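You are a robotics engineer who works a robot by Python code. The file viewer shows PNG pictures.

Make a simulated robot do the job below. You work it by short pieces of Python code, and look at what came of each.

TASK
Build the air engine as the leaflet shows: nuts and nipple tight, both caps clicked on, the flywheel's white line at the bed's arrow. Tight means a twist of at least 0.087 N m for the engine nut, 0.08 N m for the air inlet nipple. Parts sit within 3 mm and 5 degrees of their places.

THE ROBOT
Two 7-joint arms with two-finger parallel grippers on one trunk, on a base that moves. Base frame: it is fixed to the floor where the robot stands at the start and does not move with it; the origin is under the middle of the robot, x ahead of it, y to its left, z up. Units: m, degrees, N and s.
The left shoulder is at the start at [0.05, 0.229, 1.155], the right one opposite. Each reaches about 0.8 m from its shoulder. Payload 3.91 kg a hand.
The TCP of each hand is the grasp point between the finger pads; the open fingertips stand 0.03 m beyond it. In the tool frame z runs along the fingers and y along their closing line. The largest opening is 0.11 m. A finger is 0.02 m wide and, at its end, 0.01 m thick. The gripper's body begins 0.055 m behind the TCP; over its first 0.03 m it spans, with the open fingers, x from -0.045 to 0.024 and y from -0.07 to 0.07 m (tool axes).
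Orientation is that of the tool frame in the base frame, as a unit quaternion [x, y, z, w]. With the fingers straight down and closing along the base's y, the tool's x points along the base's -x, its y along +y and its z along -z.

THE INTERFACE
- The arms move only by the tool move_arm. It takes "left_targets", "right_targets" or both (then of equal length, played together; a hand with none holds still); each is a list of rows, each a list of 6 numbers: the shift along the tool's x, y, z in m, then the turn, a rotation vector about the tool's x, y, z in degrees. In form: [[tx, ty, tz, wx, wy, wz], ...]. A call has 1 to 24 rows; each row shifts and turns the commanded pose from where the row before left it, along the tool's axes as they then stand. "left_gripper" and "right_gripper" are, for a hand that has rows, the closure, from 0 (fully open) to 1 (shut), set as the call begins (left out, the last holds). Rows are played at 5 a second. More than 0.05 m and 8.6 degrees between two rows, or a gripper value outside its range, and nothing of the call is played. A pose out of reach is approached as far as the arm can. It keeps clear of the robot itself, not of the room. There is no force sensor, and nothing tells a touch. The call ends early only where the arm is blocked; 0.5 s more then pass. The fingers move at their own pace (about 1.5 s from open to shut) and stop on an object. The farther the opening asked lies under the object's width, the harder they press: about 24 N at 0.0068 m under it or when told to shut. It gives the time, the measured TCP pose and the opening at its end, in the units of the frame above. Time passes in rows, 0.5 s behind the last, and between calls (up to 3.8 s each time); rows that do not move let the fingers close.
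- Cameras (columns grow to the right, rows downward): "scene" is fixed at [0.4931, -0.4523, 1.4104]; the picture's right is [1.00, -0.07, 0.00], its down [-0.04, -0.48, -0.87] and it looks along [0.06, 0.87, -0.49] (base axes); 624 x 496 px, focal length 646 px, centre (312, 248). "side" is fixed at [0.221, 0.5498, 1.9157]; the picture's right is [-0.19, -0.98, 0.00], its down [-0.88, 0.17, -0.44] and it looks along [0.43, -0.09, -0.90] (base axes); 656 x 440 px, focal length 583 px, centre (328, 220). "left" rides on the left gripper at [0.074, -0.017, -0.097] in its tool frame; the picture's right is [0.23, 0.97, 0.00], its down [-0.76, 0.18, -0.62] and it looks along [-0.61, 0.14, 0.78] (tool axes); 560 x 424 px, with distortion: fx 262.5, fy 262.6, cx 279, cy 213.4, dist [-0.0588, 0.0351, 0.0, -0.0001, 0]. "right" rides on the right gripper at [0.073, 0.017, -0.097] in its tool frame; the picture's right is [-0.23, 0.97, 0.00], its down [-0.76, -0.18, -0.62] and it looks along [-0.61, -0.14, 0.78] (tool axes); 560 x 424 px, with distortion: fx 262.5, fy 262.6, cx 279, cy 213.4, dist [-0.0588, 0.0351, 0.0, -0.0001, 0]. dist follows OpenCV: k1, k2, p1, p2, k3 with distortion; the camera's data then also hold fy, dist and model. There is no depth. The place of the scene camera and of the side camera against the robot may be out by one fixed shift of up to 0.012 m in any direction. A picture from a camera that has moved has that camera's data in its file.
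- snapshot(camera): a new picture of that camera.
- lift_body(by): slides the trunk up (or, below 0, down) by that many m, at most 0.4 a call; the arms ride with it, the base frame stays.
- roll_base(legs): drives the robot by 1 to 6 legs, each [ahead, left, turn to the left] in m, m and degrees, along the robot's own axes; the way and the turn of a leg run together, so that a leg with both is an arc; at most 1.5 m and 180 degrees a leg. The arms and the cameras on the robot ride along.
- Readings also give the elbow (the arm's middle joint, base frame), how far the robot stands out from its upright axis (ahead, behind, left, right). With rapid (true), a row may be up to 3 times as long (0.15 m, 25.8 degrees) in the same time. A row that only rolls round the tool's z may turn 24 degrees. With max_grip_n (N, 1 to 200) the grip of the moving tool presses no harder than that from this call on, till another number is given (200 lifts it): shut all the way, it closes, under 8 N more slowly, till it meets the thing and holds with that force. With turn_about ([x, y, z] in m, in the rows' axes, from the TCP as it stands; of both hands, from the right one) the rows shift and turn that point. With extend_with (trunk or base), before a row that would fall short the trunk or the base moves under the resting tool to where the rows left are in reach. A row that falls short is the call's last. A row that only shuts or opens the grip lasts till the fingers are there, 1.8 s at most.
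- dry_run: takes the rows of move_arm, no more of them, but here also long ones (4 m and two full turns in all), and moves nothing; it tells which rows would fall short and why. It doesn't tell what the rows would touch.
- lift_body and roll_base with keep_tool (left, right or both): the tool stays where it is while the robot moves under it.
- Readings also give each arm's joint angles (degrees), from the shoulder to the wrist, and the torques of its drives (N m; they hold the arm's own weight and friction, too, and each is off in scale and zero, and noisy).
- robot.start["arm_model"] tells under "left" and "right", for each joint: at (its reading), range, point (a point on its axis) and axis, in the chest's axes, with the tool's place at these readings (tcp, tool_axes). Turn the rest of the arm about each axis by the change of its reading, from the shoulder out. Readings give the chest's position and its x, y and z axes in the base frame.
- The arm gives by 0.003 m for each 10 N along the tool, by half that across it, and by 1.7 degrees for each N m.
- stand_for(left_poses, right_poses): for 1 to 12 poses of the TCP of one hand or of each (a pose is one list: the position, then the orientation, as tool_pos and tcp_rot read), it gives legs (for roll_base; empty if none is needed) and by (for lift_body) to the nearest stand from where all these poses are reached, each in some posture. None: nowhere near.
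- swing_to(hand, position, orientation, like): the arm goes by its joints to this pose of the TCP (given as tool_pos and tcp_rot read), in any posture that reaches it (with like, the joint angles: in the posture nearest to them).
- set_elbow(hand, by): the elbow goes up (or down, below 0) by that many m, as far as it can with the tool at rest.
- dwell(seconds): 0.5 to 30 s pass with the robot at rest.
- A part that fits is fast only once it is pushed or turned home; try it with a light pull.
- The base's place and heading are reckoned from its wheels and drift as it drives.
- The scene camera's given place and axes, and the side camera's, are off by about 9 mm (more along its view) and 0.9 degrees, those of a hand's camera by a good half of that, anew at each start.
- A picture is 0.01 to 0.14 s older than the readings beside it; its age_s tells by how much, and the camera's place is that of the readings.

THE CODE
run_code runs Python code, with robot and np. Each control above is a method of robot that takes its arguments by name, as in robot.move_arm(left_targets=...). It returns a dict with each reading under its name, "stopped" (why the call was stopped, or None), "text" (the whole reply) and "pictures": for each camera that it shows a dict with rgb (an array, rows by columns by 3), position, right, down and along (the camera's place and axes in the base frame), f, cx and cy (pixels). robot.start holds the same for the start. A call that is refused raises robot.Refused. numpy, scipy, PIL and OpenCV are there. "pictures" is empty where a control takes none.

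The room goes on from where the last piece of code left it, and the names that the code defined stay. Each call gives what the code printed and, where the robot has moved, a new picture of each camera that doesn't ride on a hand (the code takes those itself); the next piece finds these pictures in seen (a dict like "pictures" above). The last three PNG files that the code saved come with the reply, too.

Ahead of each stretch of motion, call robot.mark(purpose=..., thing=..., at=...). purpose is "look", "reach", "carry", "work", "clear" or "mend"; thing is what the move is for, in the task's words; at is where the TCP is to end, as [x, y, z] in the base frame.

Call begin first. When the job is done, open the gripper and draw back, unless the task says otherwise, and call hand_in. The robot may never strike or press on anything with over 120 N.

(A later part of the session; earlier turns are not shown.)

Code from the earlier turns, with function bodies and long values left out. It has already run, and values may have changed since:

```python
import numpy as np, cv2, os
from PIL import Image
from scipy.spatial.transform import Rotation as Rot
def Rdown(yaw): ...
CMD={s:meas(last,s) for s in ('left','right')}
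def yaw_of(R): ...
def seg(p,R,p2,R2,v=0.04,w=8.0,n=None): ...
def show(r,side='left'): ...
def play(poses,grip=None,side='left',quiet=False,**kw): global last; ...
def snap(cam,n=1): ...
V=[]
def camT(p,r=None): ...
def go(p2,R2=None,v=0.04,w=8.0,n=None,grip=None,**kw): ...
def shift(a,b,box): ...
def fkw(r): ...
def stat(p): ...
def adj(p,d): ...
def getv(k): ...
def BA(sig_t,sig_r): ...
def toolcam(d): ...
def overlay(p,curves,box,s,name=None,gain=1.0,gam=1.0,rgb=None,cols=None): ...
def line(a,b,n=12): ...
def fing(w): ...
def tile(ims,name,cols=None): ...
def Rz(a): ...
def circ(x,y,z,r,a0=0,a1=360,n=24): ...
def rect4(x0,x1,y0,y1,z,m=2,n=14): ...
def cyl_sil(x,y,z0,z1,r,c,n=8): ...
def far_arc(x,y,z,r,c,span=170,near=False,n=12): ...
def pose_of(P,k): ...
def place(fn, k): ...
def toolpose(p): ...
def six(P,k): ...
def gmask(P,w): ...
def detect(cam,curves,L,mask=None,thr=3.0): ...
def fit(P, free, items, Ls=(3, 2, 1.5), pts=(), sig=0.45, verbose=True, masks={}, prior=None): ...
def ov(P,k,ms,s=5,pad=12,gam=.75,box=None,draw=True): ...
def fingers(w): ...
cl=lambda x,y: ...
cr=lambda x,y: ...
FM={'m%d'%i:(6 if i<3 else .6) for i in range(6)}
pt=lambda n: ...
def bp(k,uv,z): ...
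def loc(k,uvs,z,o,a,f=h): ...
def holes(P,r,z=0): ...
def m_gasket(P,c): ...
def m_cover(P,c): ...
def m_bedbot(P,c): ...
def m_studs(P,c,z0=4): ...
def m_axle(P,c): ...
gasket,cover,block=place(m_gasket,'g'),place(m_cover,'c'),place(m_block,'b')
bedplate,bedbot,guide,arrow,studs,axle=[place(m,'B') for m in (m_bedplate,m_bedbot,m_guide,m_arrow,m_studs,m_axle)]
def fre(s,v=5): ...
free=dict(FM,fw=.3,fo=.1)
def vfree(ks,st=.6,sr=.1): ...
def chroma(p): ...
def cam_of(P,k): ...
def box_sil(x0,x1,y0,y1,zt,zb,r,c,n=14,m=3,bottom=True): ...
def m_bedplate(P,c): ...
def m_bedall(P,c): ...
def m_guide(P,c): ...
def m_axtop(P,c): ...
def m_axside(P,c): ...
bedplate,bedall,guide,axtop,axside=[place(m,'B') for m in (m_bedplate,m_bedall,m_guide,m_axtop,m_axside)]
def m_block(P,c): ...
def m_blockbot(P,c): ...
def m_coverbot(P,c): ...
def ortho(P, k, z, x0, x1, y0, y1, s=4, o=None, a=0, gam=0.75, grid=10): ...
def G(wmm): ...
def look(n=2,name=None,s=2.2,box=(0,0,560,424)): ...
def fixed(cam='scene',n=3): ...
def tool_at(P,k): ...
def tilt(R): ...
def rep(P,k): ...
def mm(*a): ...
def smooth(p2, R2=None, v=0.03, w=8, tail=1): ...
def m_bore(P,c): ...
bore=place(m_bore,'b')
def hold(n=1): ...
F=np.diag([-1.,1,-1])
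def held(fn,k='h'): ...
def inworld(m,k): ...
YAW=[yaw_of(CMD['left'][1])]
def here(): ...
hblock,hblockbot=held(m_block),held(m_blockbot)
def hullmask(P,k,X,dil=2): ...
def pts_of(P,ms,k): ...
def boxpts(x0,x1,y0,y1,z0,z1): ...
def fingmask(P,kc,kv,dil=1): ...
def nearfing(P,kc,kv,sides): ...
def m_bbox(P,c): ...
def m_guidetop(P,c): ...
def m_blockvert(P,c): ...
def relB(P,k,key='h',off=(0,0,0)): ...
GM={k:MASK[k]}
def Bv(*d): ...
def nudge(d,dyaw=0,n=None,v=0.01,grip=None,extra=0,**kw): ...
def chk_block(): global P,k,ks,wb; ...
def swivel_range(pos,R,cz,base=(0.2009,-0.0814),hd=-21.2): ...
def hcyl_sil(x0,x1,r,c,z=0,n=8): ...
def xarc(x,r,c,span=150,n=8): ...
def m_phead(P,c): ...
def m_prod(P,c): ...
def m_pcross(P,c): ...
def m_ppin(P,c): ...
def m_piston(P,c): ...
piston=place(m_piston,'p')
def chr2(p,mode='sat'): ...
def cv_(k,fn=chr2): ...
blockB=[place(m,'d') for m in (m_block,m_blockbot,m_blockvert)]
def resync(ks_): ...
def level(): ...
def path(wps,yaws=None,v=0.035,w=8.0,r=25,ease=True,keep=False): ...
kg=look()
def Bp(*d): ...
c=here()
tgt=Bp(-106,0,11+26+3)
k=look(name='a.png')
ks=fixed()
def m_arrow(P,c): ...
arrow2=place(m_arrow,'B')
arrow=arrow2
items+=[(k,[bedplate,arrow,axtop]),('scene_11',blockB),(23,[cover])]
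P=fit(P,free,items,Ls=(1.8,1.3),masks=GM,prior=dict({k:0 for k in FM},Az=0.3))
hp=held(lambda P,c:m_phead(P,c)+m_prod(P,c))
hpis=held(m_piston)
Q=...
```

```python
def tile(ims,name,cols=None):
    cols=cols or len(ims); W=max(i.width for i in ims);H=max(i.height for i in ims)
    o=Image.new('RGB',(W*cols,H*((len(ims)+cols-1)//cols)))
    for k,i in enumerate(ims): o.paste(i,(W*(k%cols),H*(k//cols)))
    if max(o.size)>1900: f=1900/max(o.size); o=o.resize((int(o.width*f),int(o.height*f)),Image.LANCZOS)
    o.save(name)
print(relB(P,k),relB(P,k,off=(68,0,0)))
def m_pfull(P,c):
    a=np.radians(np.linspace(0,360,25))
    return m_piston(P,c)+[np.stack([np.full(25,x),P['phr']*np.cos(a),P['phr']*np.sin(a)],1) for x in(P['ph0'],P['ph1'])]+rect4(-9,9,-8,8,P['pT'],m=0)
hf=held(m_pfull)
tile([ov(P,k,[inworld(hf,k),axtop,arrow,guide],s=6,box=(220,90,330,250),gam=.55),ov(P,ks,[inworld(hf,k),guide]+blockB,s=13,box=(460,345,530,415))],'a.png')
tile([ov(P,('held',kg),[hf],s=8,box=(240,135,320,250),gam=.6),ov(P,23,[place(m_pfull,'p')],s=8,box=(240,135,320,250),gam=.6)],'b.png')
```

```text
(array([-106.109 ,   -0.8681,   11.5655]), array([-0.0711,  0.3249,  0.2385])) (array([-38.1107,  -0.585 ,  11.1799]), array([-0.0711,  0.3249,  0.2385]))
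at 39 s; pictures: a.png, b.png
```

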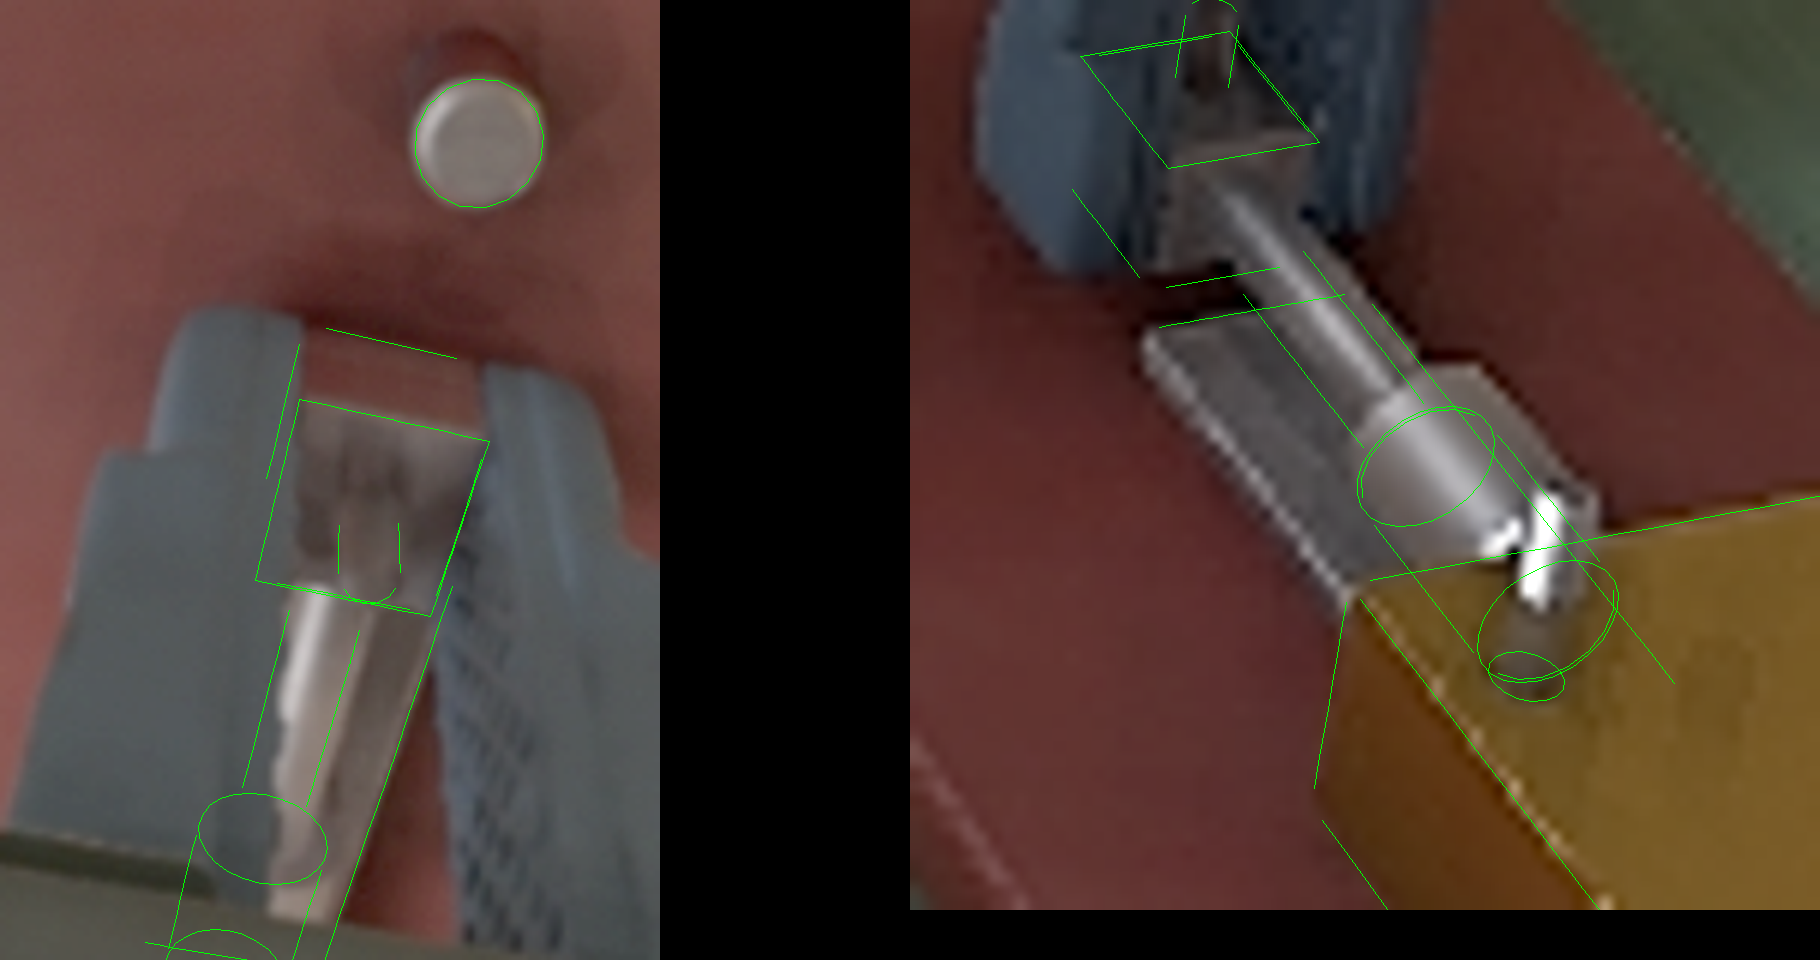

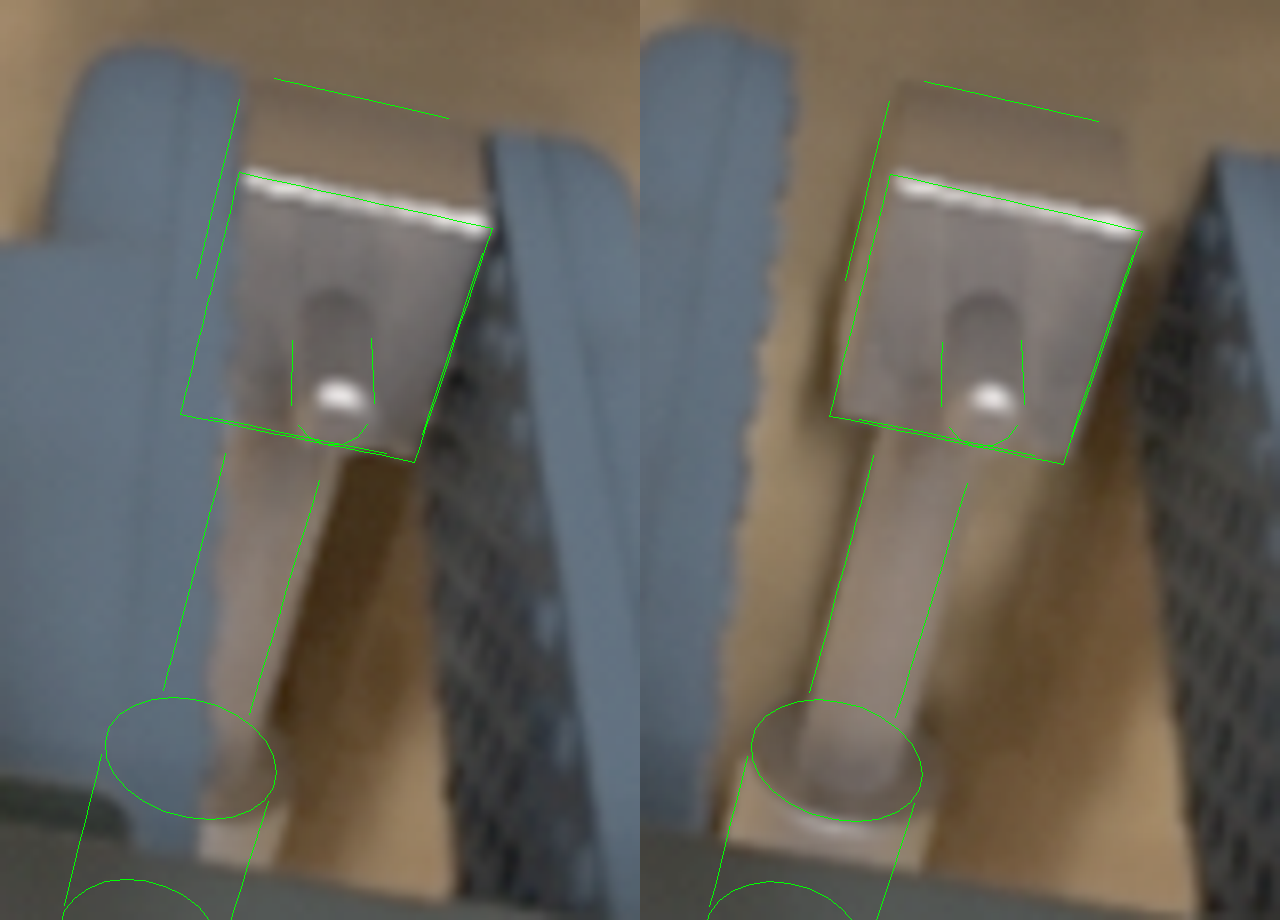

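```python
P.update(pz=874.5,phr=7.85,prr=3.8,pB=8,pT=8,ph0=45.5,ph1=68,ppH=18,py=236.8)
pfull=place(m_pfull,'p')
Q=fit(P,fre('px py pz pa ph1 phr prr pL pW pT pB ppH ppr',.7),[(18,[piston]),(23,[piston]),(6,[piston]),(5,[piston]),(9,[piston]),('scene_p',[piston]),(0,[piston]),(1,[piston])],Ls=(1.2,1.0))
tile([ov(Q,k_,[pfull],s=620,pad=8,gam=.6) for k_ in (18,23,5,6,9,'scene_p')],'a.png',3)
Q3=fit(P,dict(boy=.3,boz=2,bor=1),[(9,[bore]),(6,[bore])],Ls=(2,1.3))
P.update(hx=-1.79,hy=-.08,hz=-14.58,ha=0,hrx=0,hry=0.2)
Q3=fit(P,dict(boy=.3,boz=2,bor=1,bH=1),[(('held',i),[held(m_bore),hblockbot]) for i in (10,11,15,17)],Ls=(2,1.3))
tile([ov(Q3,('held',i),[held(m_bore),hblockbot,hblock],s=8,box=(240,75,360,130),gam=.6) for i in (10,11,15,17)],'b.png',2)
```

```text
px=559.40(0.07) py=236.56(0.05) pz=875.04(0.08) pa=7.14(0.08) ph1=66.71(0.11) phr=7.91(0.06) prr=3.96(0.04) pL=18.17(0.21) pW=16.08(0.18) pT=6.58(0.24) pB=7.87(0.32) ppH=18.03(0.28) ppr=2.43(0.08)
  n,med px: [(18, 75, 0.27), (23, 54, 0.15), (6, 78, 0.21), (5, 30, 0.19), (9, 34, 0.32), ('scene_p', 78, 0.18), (0, 59, 0.32), (1, 30, 0.14)]
boy=0.22(0.13) boz=-14.87(0.29) bor=8.12(0.13)
  n,med px: [(9, 23, 0.22), (6, 25, 0.3)]
boy=0.01(0.08) boz=-14.02(0.12) bor=8.02(0.07) bH=25.81(0.19)
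  n,med px: [(('held', 10), 37, 0.09), (('held', 11), 36, 0.14), (('held', 15), 36, 0.16), (('held', 17), 37, 0.2)]
at 39 s; pictures: a.png, b.png
```

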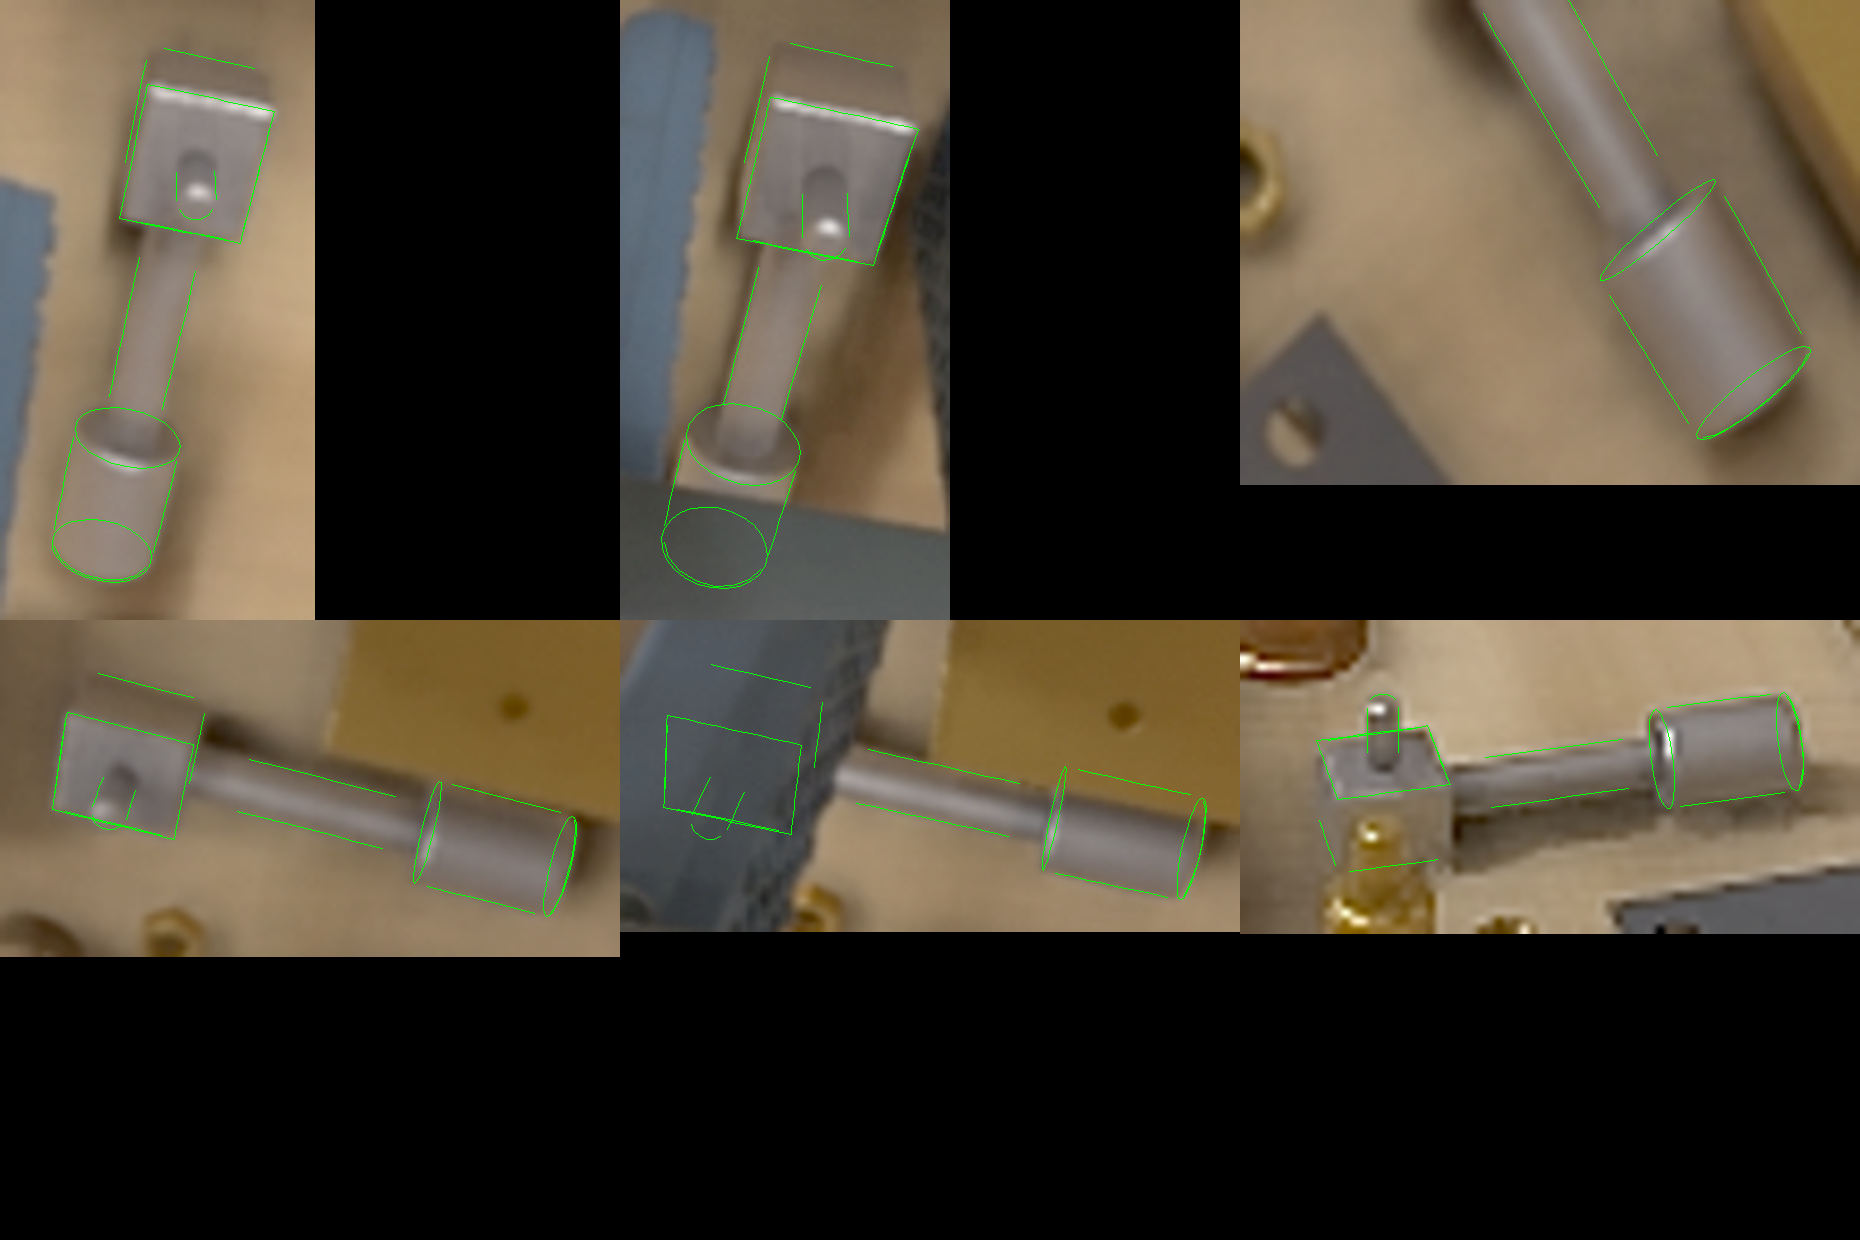

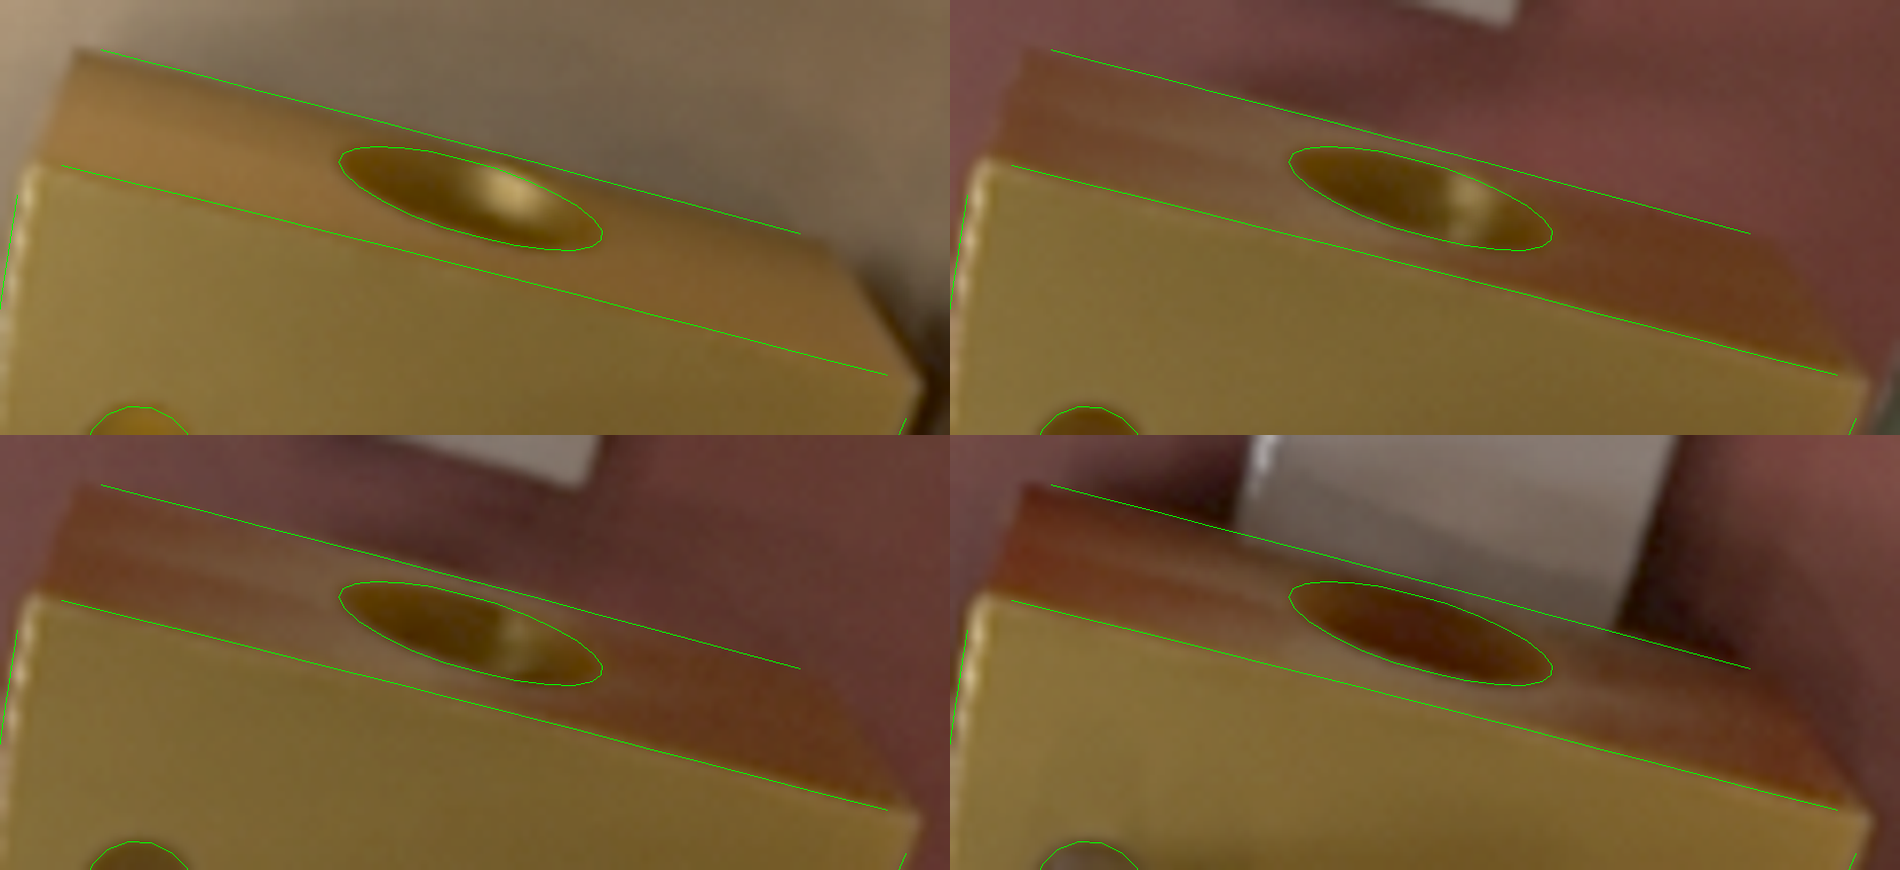

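```python
P=Q; P.update(ph0=44.5,prx=0,pry=0,boz=-14,boy=0,bor=8.1)
Q=fit(P,dict(fre('px py pz pa ph1 phr prr pL pW pT pB ppH ppr',.7),pry=1.5),[(18,[piston]),(23,[piston]),(6,[piston]),(5,[piston]),(9,[piston]),('scene_p',[piston]),(0,[piston]),(1,[piston])],Ls=(1.2,1.0))
P=Q
t,R=tool_at(P,23); print('in hand before closing',(R@F).T@(np.array([P['px'],P['py'],P['pz']])-t))
P.update(hx=.6,hy=0,hz=-24.2,ha=0,hrx=0,hry=0)
def m_pheadrear(P,c): return [xarc(P['ph0'],P['phr']-.3,c,span=170,n=12)]
def m_pfront(P,c): return [line([9,-6,P['pT']],[9,6,P['pT']],6),line([9,-7,-P['pB']],[9,-2,-P['pB']],4)]
hp=held(lambda P,c:hcyl_sil(P['ph0']+2,P['ph1']-2,P['phr'],c)+m_pheadrear(P,c)+m_prod(P,c)+m_pfront(P,c))
def smask(ks): return hullmask(P,ks,pts_of(P,[place(m_bbox,'d')],ks),1)|hullmask(P,ks,pts_of(P,[studs],ks)[:25],1)
Q=fit(P,dict(hx=.5,hy=.2,hz=.5,ha=.4,hry=1),[(ks,[inworld(hp,k)]),(('held',kg),[hpis]),(('held',k),[held(m_prod),held(m_phead)])],masks={ks:smask(ks)},Ls=(1.5,1.0))
def relD(P,k,off=(0,0,0)):
    t,R=tool_at(P,k); th,Rh=pose_of(P,'h'); X=t+R@F@(th+Rh@np.array(off,float)); tb,Rb=pose_of(P,'d')
    return np.round(Rb.T@(X-tb)-[0,0,-14],2),np.round(Rot.from_matrix(Rb.T@R@F@Rh).as_euler('xyz',degrees=True),2)
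print(relD(Q,k),relD(Q,k,off=(66.7,0,0)))
tile([ov(Q,k,[inworld(hf,k),axtop,arrow,guide],s=6,box=(220,90,330,250),gam=.55),ov(Q,ks,[inworld(hp,k),guide]+blockB,s=13,box=(460,345,530,415))],'a.png')
```

```text
px=559.42(0.08) py=236.57(0.05) pz=875.05(0.17) pa=7.13(0.08) ph1=66.67(0.11) phr=7.89(0.06) prr=3.96(0.04) pL=18.28(0.21) pW=16.21(0.18) pT=6.34(0.27) pB=7.76(0.33) ppH=18.04(0.32) ppr=2.42(0.08) pry=-0.03(0.24)
  n,med px: [(18, 76, 0.26), (23, 54, 0.13), (6, 78, 0.24), (5, 31, 0.25), (9, 34, 0.27), ('scene_p', 78, 0.18), (0, 58, 0.33), (1, 30, 0.19)]
in hand before closing [  0.5963   0.7554 -24.238 ]
hx=0.29(0.15) hy=-0.01(0.08) hz=-23.38(0.17) ha=0.37(0.19) hry=-0.31(0.34)
  n,med px: [('scene_13', 49, 0.16), (('held', 24), 31, 0.12), (('held', 25), 10, 0.12)]
(array([-106.47,   -0.08,    2.73]), array([-0.07,  0.02,  0.35])) (array([-39.77,   0.32,   2.71]), array([-0.07,  0.02,  0.35]))
at 39 s; pictures: a.png
```

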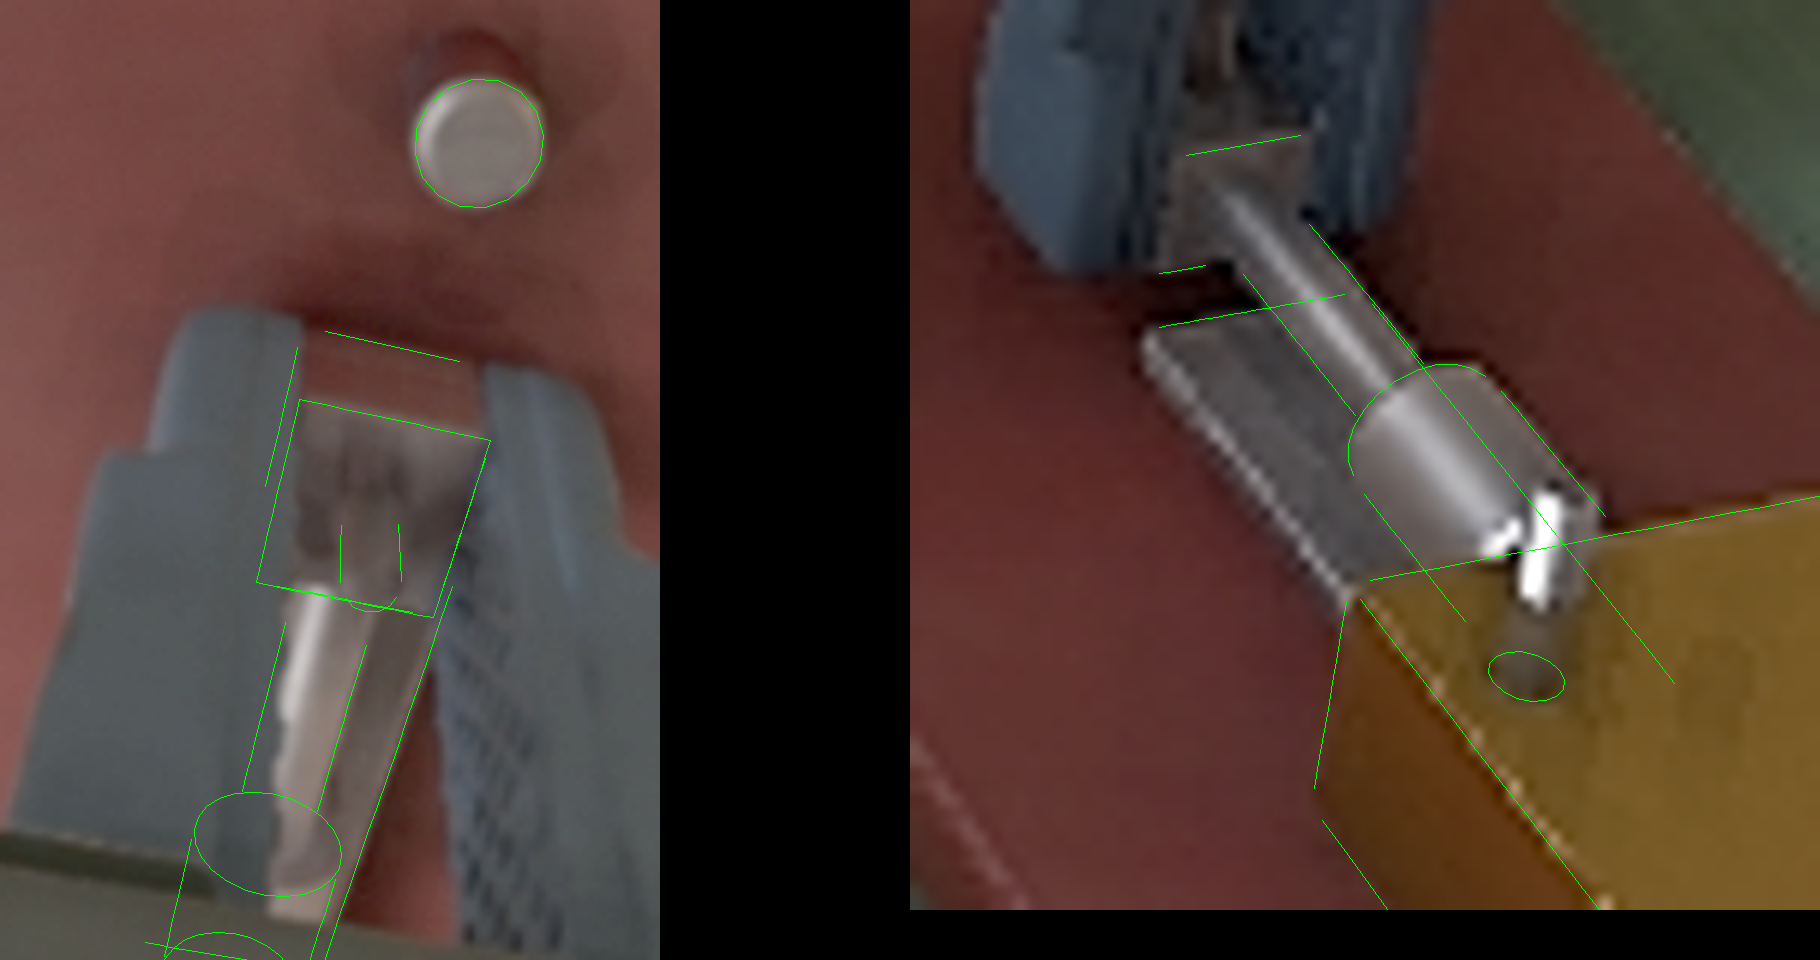

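```python
P=Q
c=here(); R0=CMD['left'][1]
play([((c+Bv(*d))*1e-3,R0) for d in [(3,0,-.3),(5,0,-1),(5.3,0,-2.1)]])
def chk_p():
    global P,k,ks
    k=look(); ks=fixed()
    P=fit(P,vfree([k],.5,.08),[(k,[bedplate,arrow,axtop])],Ls=(3,2,1.3),verbose=False)
    P=fit(P,dict(hx=.15,hz=.15,ha=.2,hry=.4,**vfree([k],.5,.08)),[(k,[bedplate,arrow,axtop]),(ks,[inworld(hp,k)]),(('held',k),[held(m_prod)])],masks={ks:smask(ks)},Ls=(1.5,1.0)); rep(P,k)
    print(relD(P,k),relD(P,k,off=(66.7,0,0)))
    tile([ov(P,k,[inworld(hf,k),axtop,arrow,guide],s=5,box=(220,70,330,250),gam=.55),ov(P,ks,[inworld(hp,k),guide]+blockB,s=12,box=(460,345,535,420))],'a.png')
chk_p()
```

```text
t40.2 pos [0.7756 0.159  0.9121] yaw -80.75 err mm [-0.45  0.06 -0.2 ] rot [0.22 0.26 0.24] w 0.0153 stop None
   q [-52.0, 123.1, 22.2, 91.8, 112.3, -57.2, -43.3] tau [10.45, 6.48, 5.28, -2.1, 0.04, 0.11, -0.07]
hx=0.32(0.14) hz=-23.38(0.14) ha=0.38(0.13) hry=-0.25(0.29) v26_0=0.52(0.17) v26_1=-0.45(0.17) v26_2=0.04(0.13) v26_3=0.03(0.07) v26_4=0.04(0.06) v26_5=0.02(0.06)
  n,med px: [(26, 51, 0.15), ('scene_14', 39, 0.2), (('held', 26), 10, 0.11)]
view 26 tool [776.13 159.74 910.73] yaw -80.74 tilt [0.28 0.12] | -cmd [ 0.09  0.79 -1.57] [0.28 0.12 0.26] | raw [-0.3 -0.4 -0.7] read [-0.5 -0.7  1.4] fk [-0.7 -0.6  1. ]
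(array([-101.12,    0.98,    0.93]), array([-0.08,  0.04,  0.45])) (array([-34.42,   1.51,   0.88]), array([-0.08,  0.04,  0.45]))
at 40 s; pictures: scene, side, a.png
```

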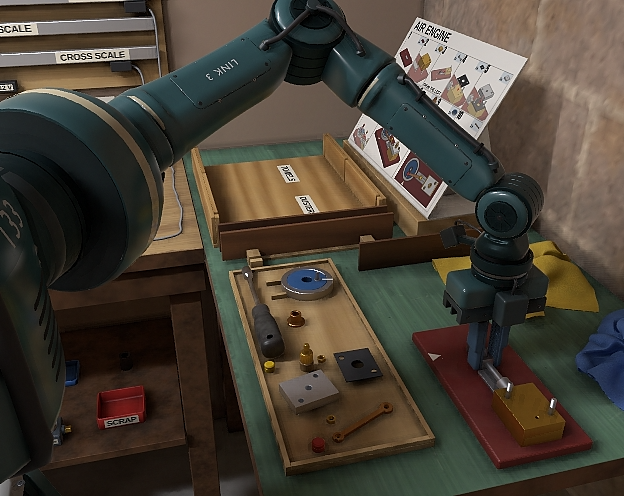

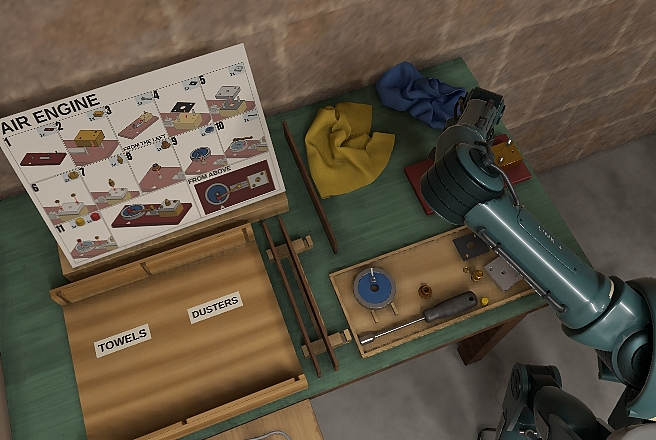

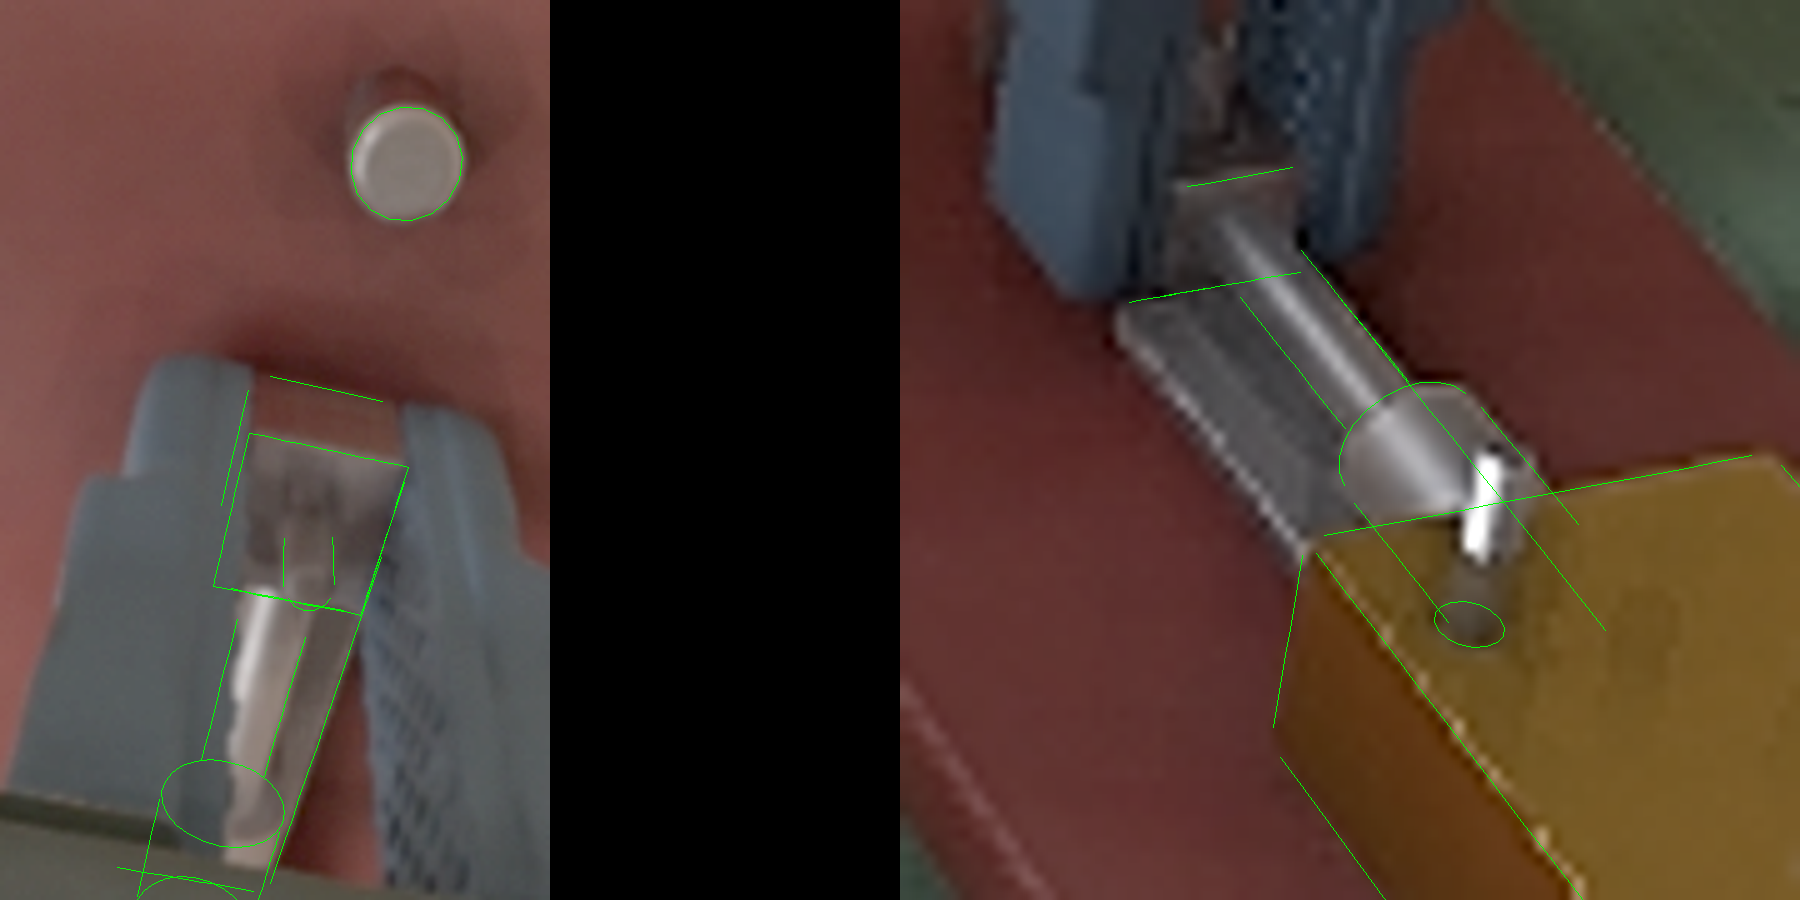

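```python
nudge(Bv(.6,-1.1,-.7),-.3,n=1,extra=1)
chk_p()
```

```text
t40.7 pos [0.7753 0.158  0.9118] yaw -81.24 err mm [ 0.25 -0.18  0.2 ] rot [0.15 0.17 0.06] w 0.0153 stop None
   q [-52.0, 123.1, 22.2, 92.1, 112.1, -57.1, -43.5] tau [10.93, 5.41, 4.72, -1.8, -0.11, 0.08, 0.02]
hx=0.33(0.14) hz=-23.36(0.13) ha=0.36(0.13) hry=0.00(0.30) v27_0=0.03(0.17) v27_1=-0.64(0.17) v27_2=-0.12(0.12) v27_3=0.04(0.07) v27_4=-0.07(0.06) v27_5=0.06(0.06)
  n,med px: [(27, 51, 0.15), ('scene_15', 45, 0.19), (('held', 27), 10, 0.07)]
view 27 tool [775.49 158.66 910.9 ] yaw -81.26 tilt [0.28 0.11] | -cmd [ 0.44  0.48 -0.7 ] [0.28 0.11 0.04] | raw [ 0.9 -0.4 -0.2] read [-0.2 -0.7  0.9] fk [-1.1 -0.5  0.3]
(array([-100.15,    0.18,    1.12]), array([-0.06,  0.3 , -0.08])) (array([-33.45,   0.08,   0.77]), array([-0.06,  0.3 , -0.08]))
at 41 s; pictures: scene, side, a.png
```

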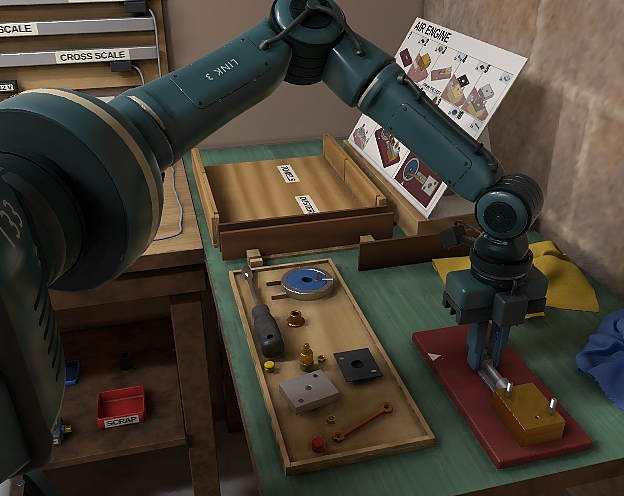

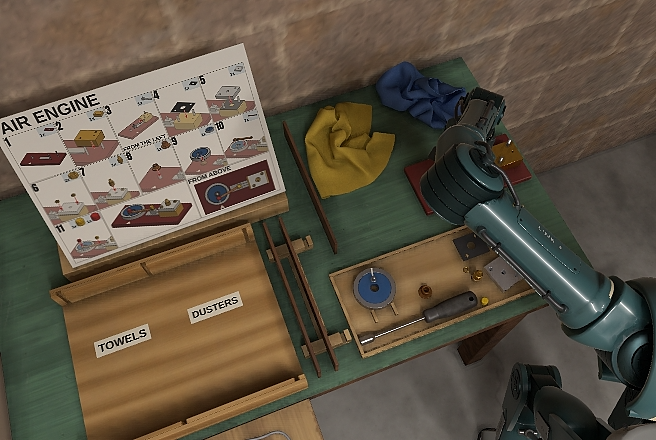

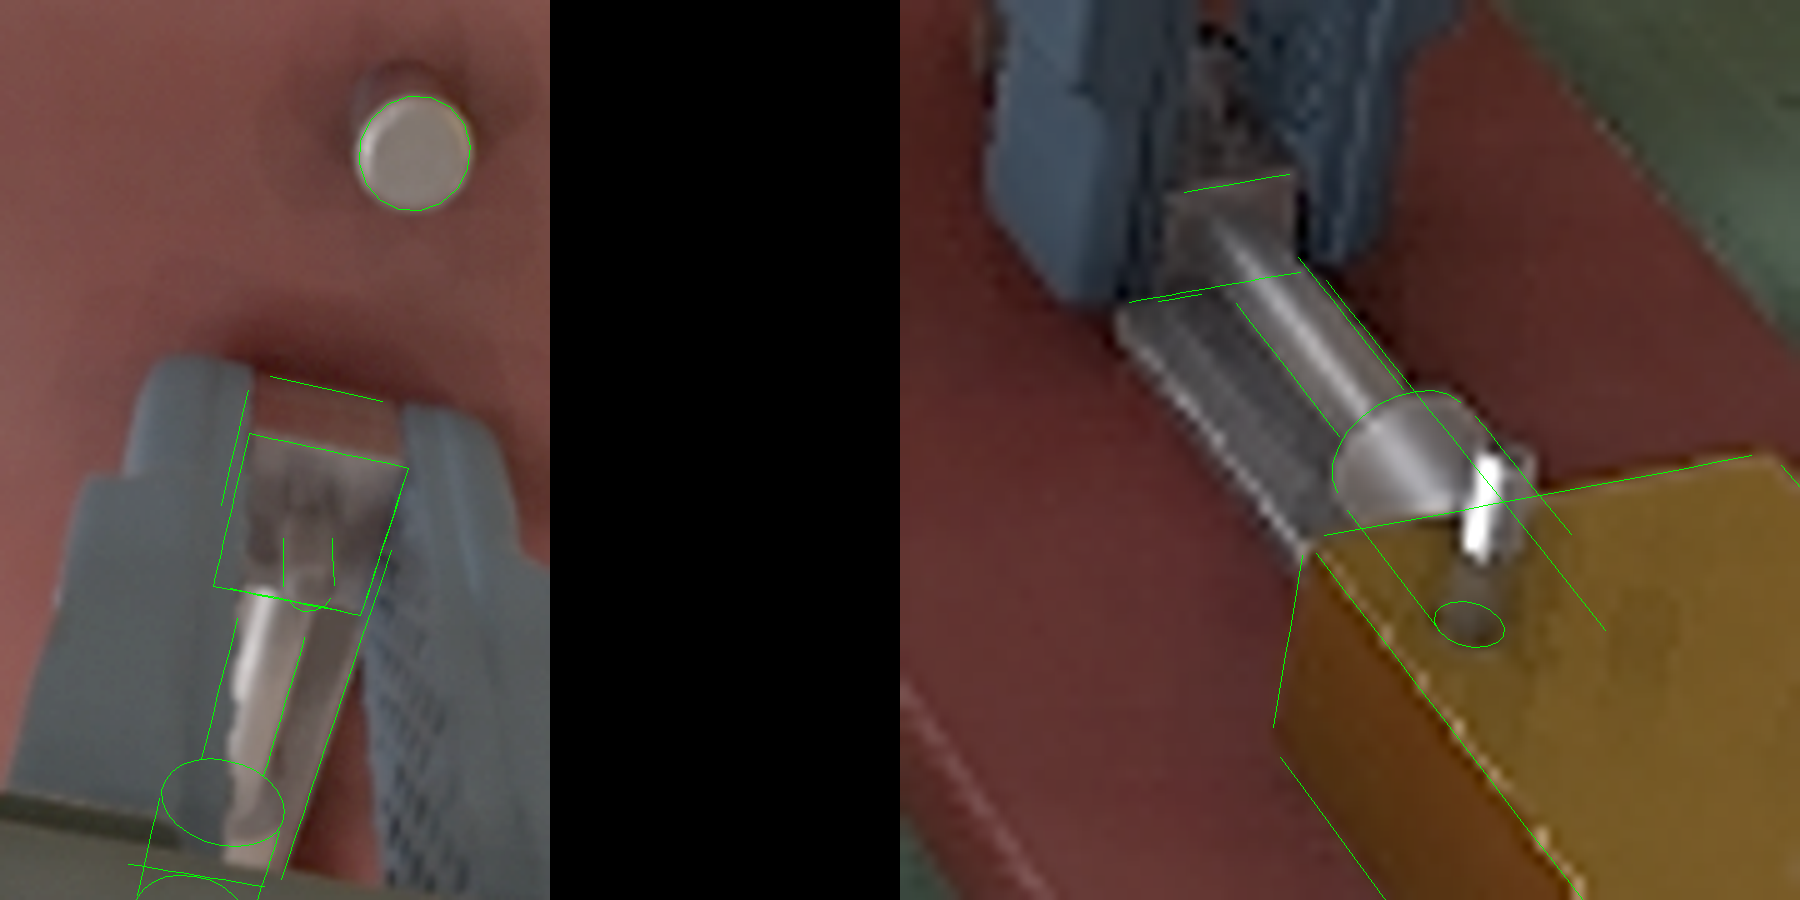

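```python
c=here(); R0=CMD['left'][1]
play([((c+Bv(*d))*1e-3,R0) for d in [(.5,0,-.6),(1.5,0,-.7),(2.8,0,-.7),(4,0,-.7)]])
chk_p()
```

```text
t41.7 pos [0.7753 0.156  0.9114] yaw -81.24 err mm [-0.37  1.77  0.5 ] rot [0.15 0.17 0.06] w 0.0153 stop None
   q [-52.5, 123.5, 22.6, 91.9, 112.4, -57.1, -43.4] tau [9.22, 6.84, 5.31, -0.63, 0.42, 0.55, 0.02]
hx=0.35(0.14) hz=-23.32(0.14) ha=0.39(0.13) hry=0.08(0.30) v28_0=0.53(0.17) v28_1=-0.48(0.17) v28_2=0.50(0.12) v28_3=0.02(0.07) v28_4=0.00(0.06) v28_5=0.03(0.06)
  n,med px: [(28, 51, 0.17), ('scene_16', 38, 0.29), (('held', 28), 10, 0.09)]
view 28 tool [775.65 156.25 910.81] yaw -81.22 tilt [0.13 0.12] | -cmd [-0.02  2.02 -0.09] [0.13 0.12 0.08] | raw [-0.6 -0.3  0.8] read [-0.4 -0.3  0.6] fk [-1.3 -0.5  0.2]
(array([-97.67,  -0.06,   1.07]), array([-0.09,  0.23, -0.02])) (array([-30.97,  -0.09,   0.81]), array([-0.09,  0.23, -0.02]))
at 42 s; pictures: scene, side, a.png
```

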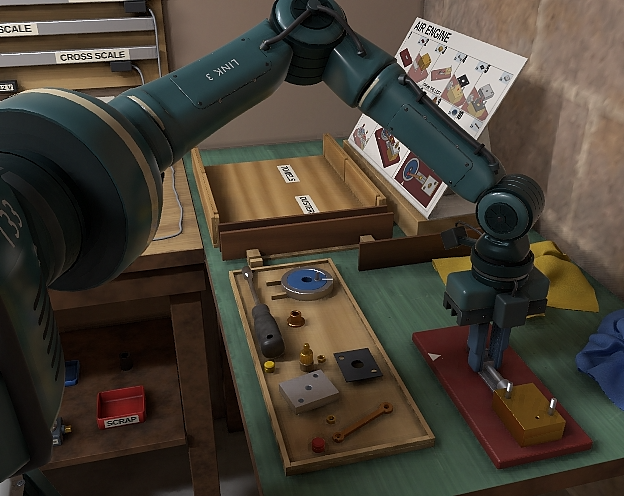

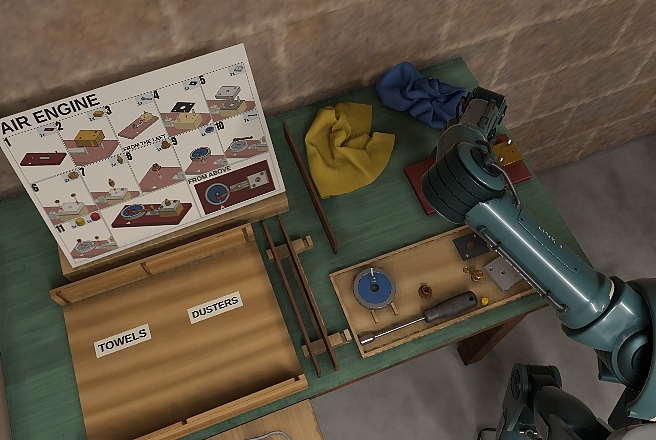

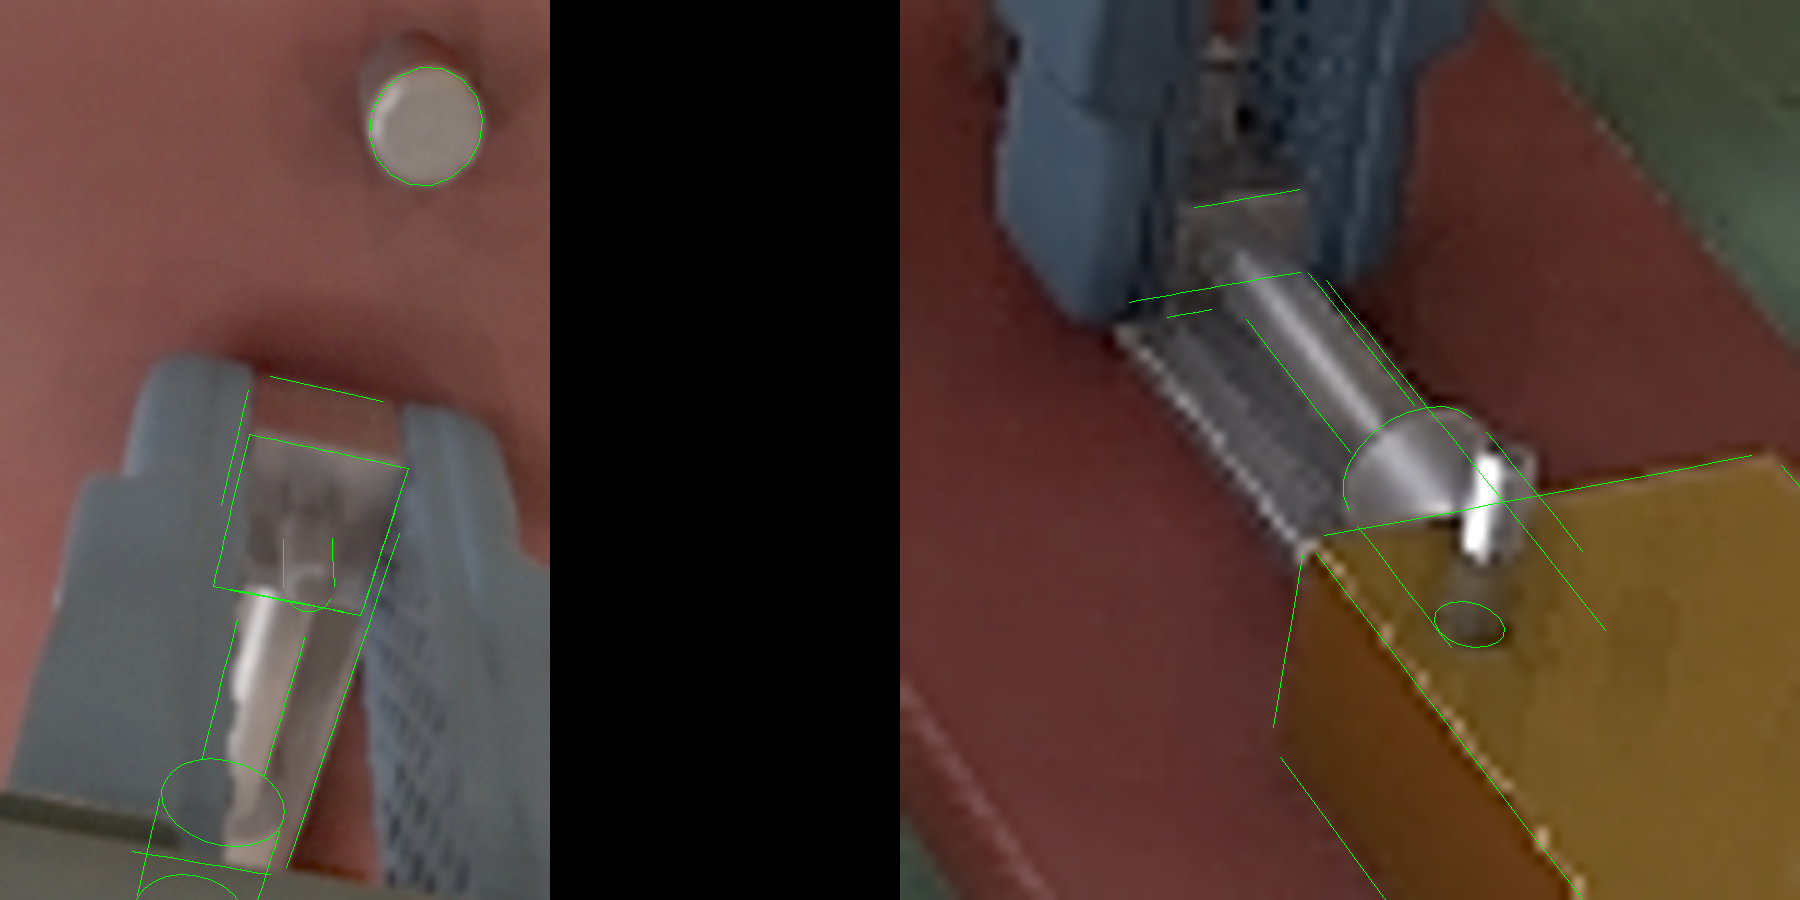

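```python
c=here(); R0=CMD['left'][1]
play([((c+Bv(*d))*1e-3,R0) for d in [(.3,0,.8),(1.5,0,1.1),(3,0,1.1)]])
chk_p()
```

```text
t42.5 pos [0.7754 0.1557 0.9116] yaw -81.08 err mm [-0.74  4.43 -0.4 ] rot [0.39 0.27 0.22] w 0.0153 stop None
   q [-52.5, 123.8, 22.6, 91.8, 112.3, -57.3, -42.9] tau [9.88, 7.89, 6.94, 0.44, 0.83, 1.09, -0.02]
hx=0.34(0.14) hz=-23.28(0.14) ha=0.36(0.13) hry=0.05(0.30) v29_0=0.61(0.17) v29_1=-0.03(0.17) v29_2=0.21(0.12) v29_3=-0.00(0.07) v29_4=-0.03(0.06) v29_5=0.07(0.06)
  n,med px: [(29, 52, 0.16), ('scene_17', 41, 0.24), (('held', 29), 10, 0.1)]
view 29 tool [775.71 155.92 910.99] yaw -81.05 tilt [0.49 0.21] | -cmd [-0.43  4.66 -1.01] [0.49 0.21 0.25] | raw [-0.8  0.  -0.2] read [-0.3 -0.2  0.6] fk [0.6 0.3 0.5]
(array([-97.49,  -0.06,   1.28]), array([-0.13,  0.58,  0.12])) (array([-30.79,   0.07,   0.61]), array([-0.13,  0.58,  0.12]))
at 43 s; pictures: scene, side, a.png
```

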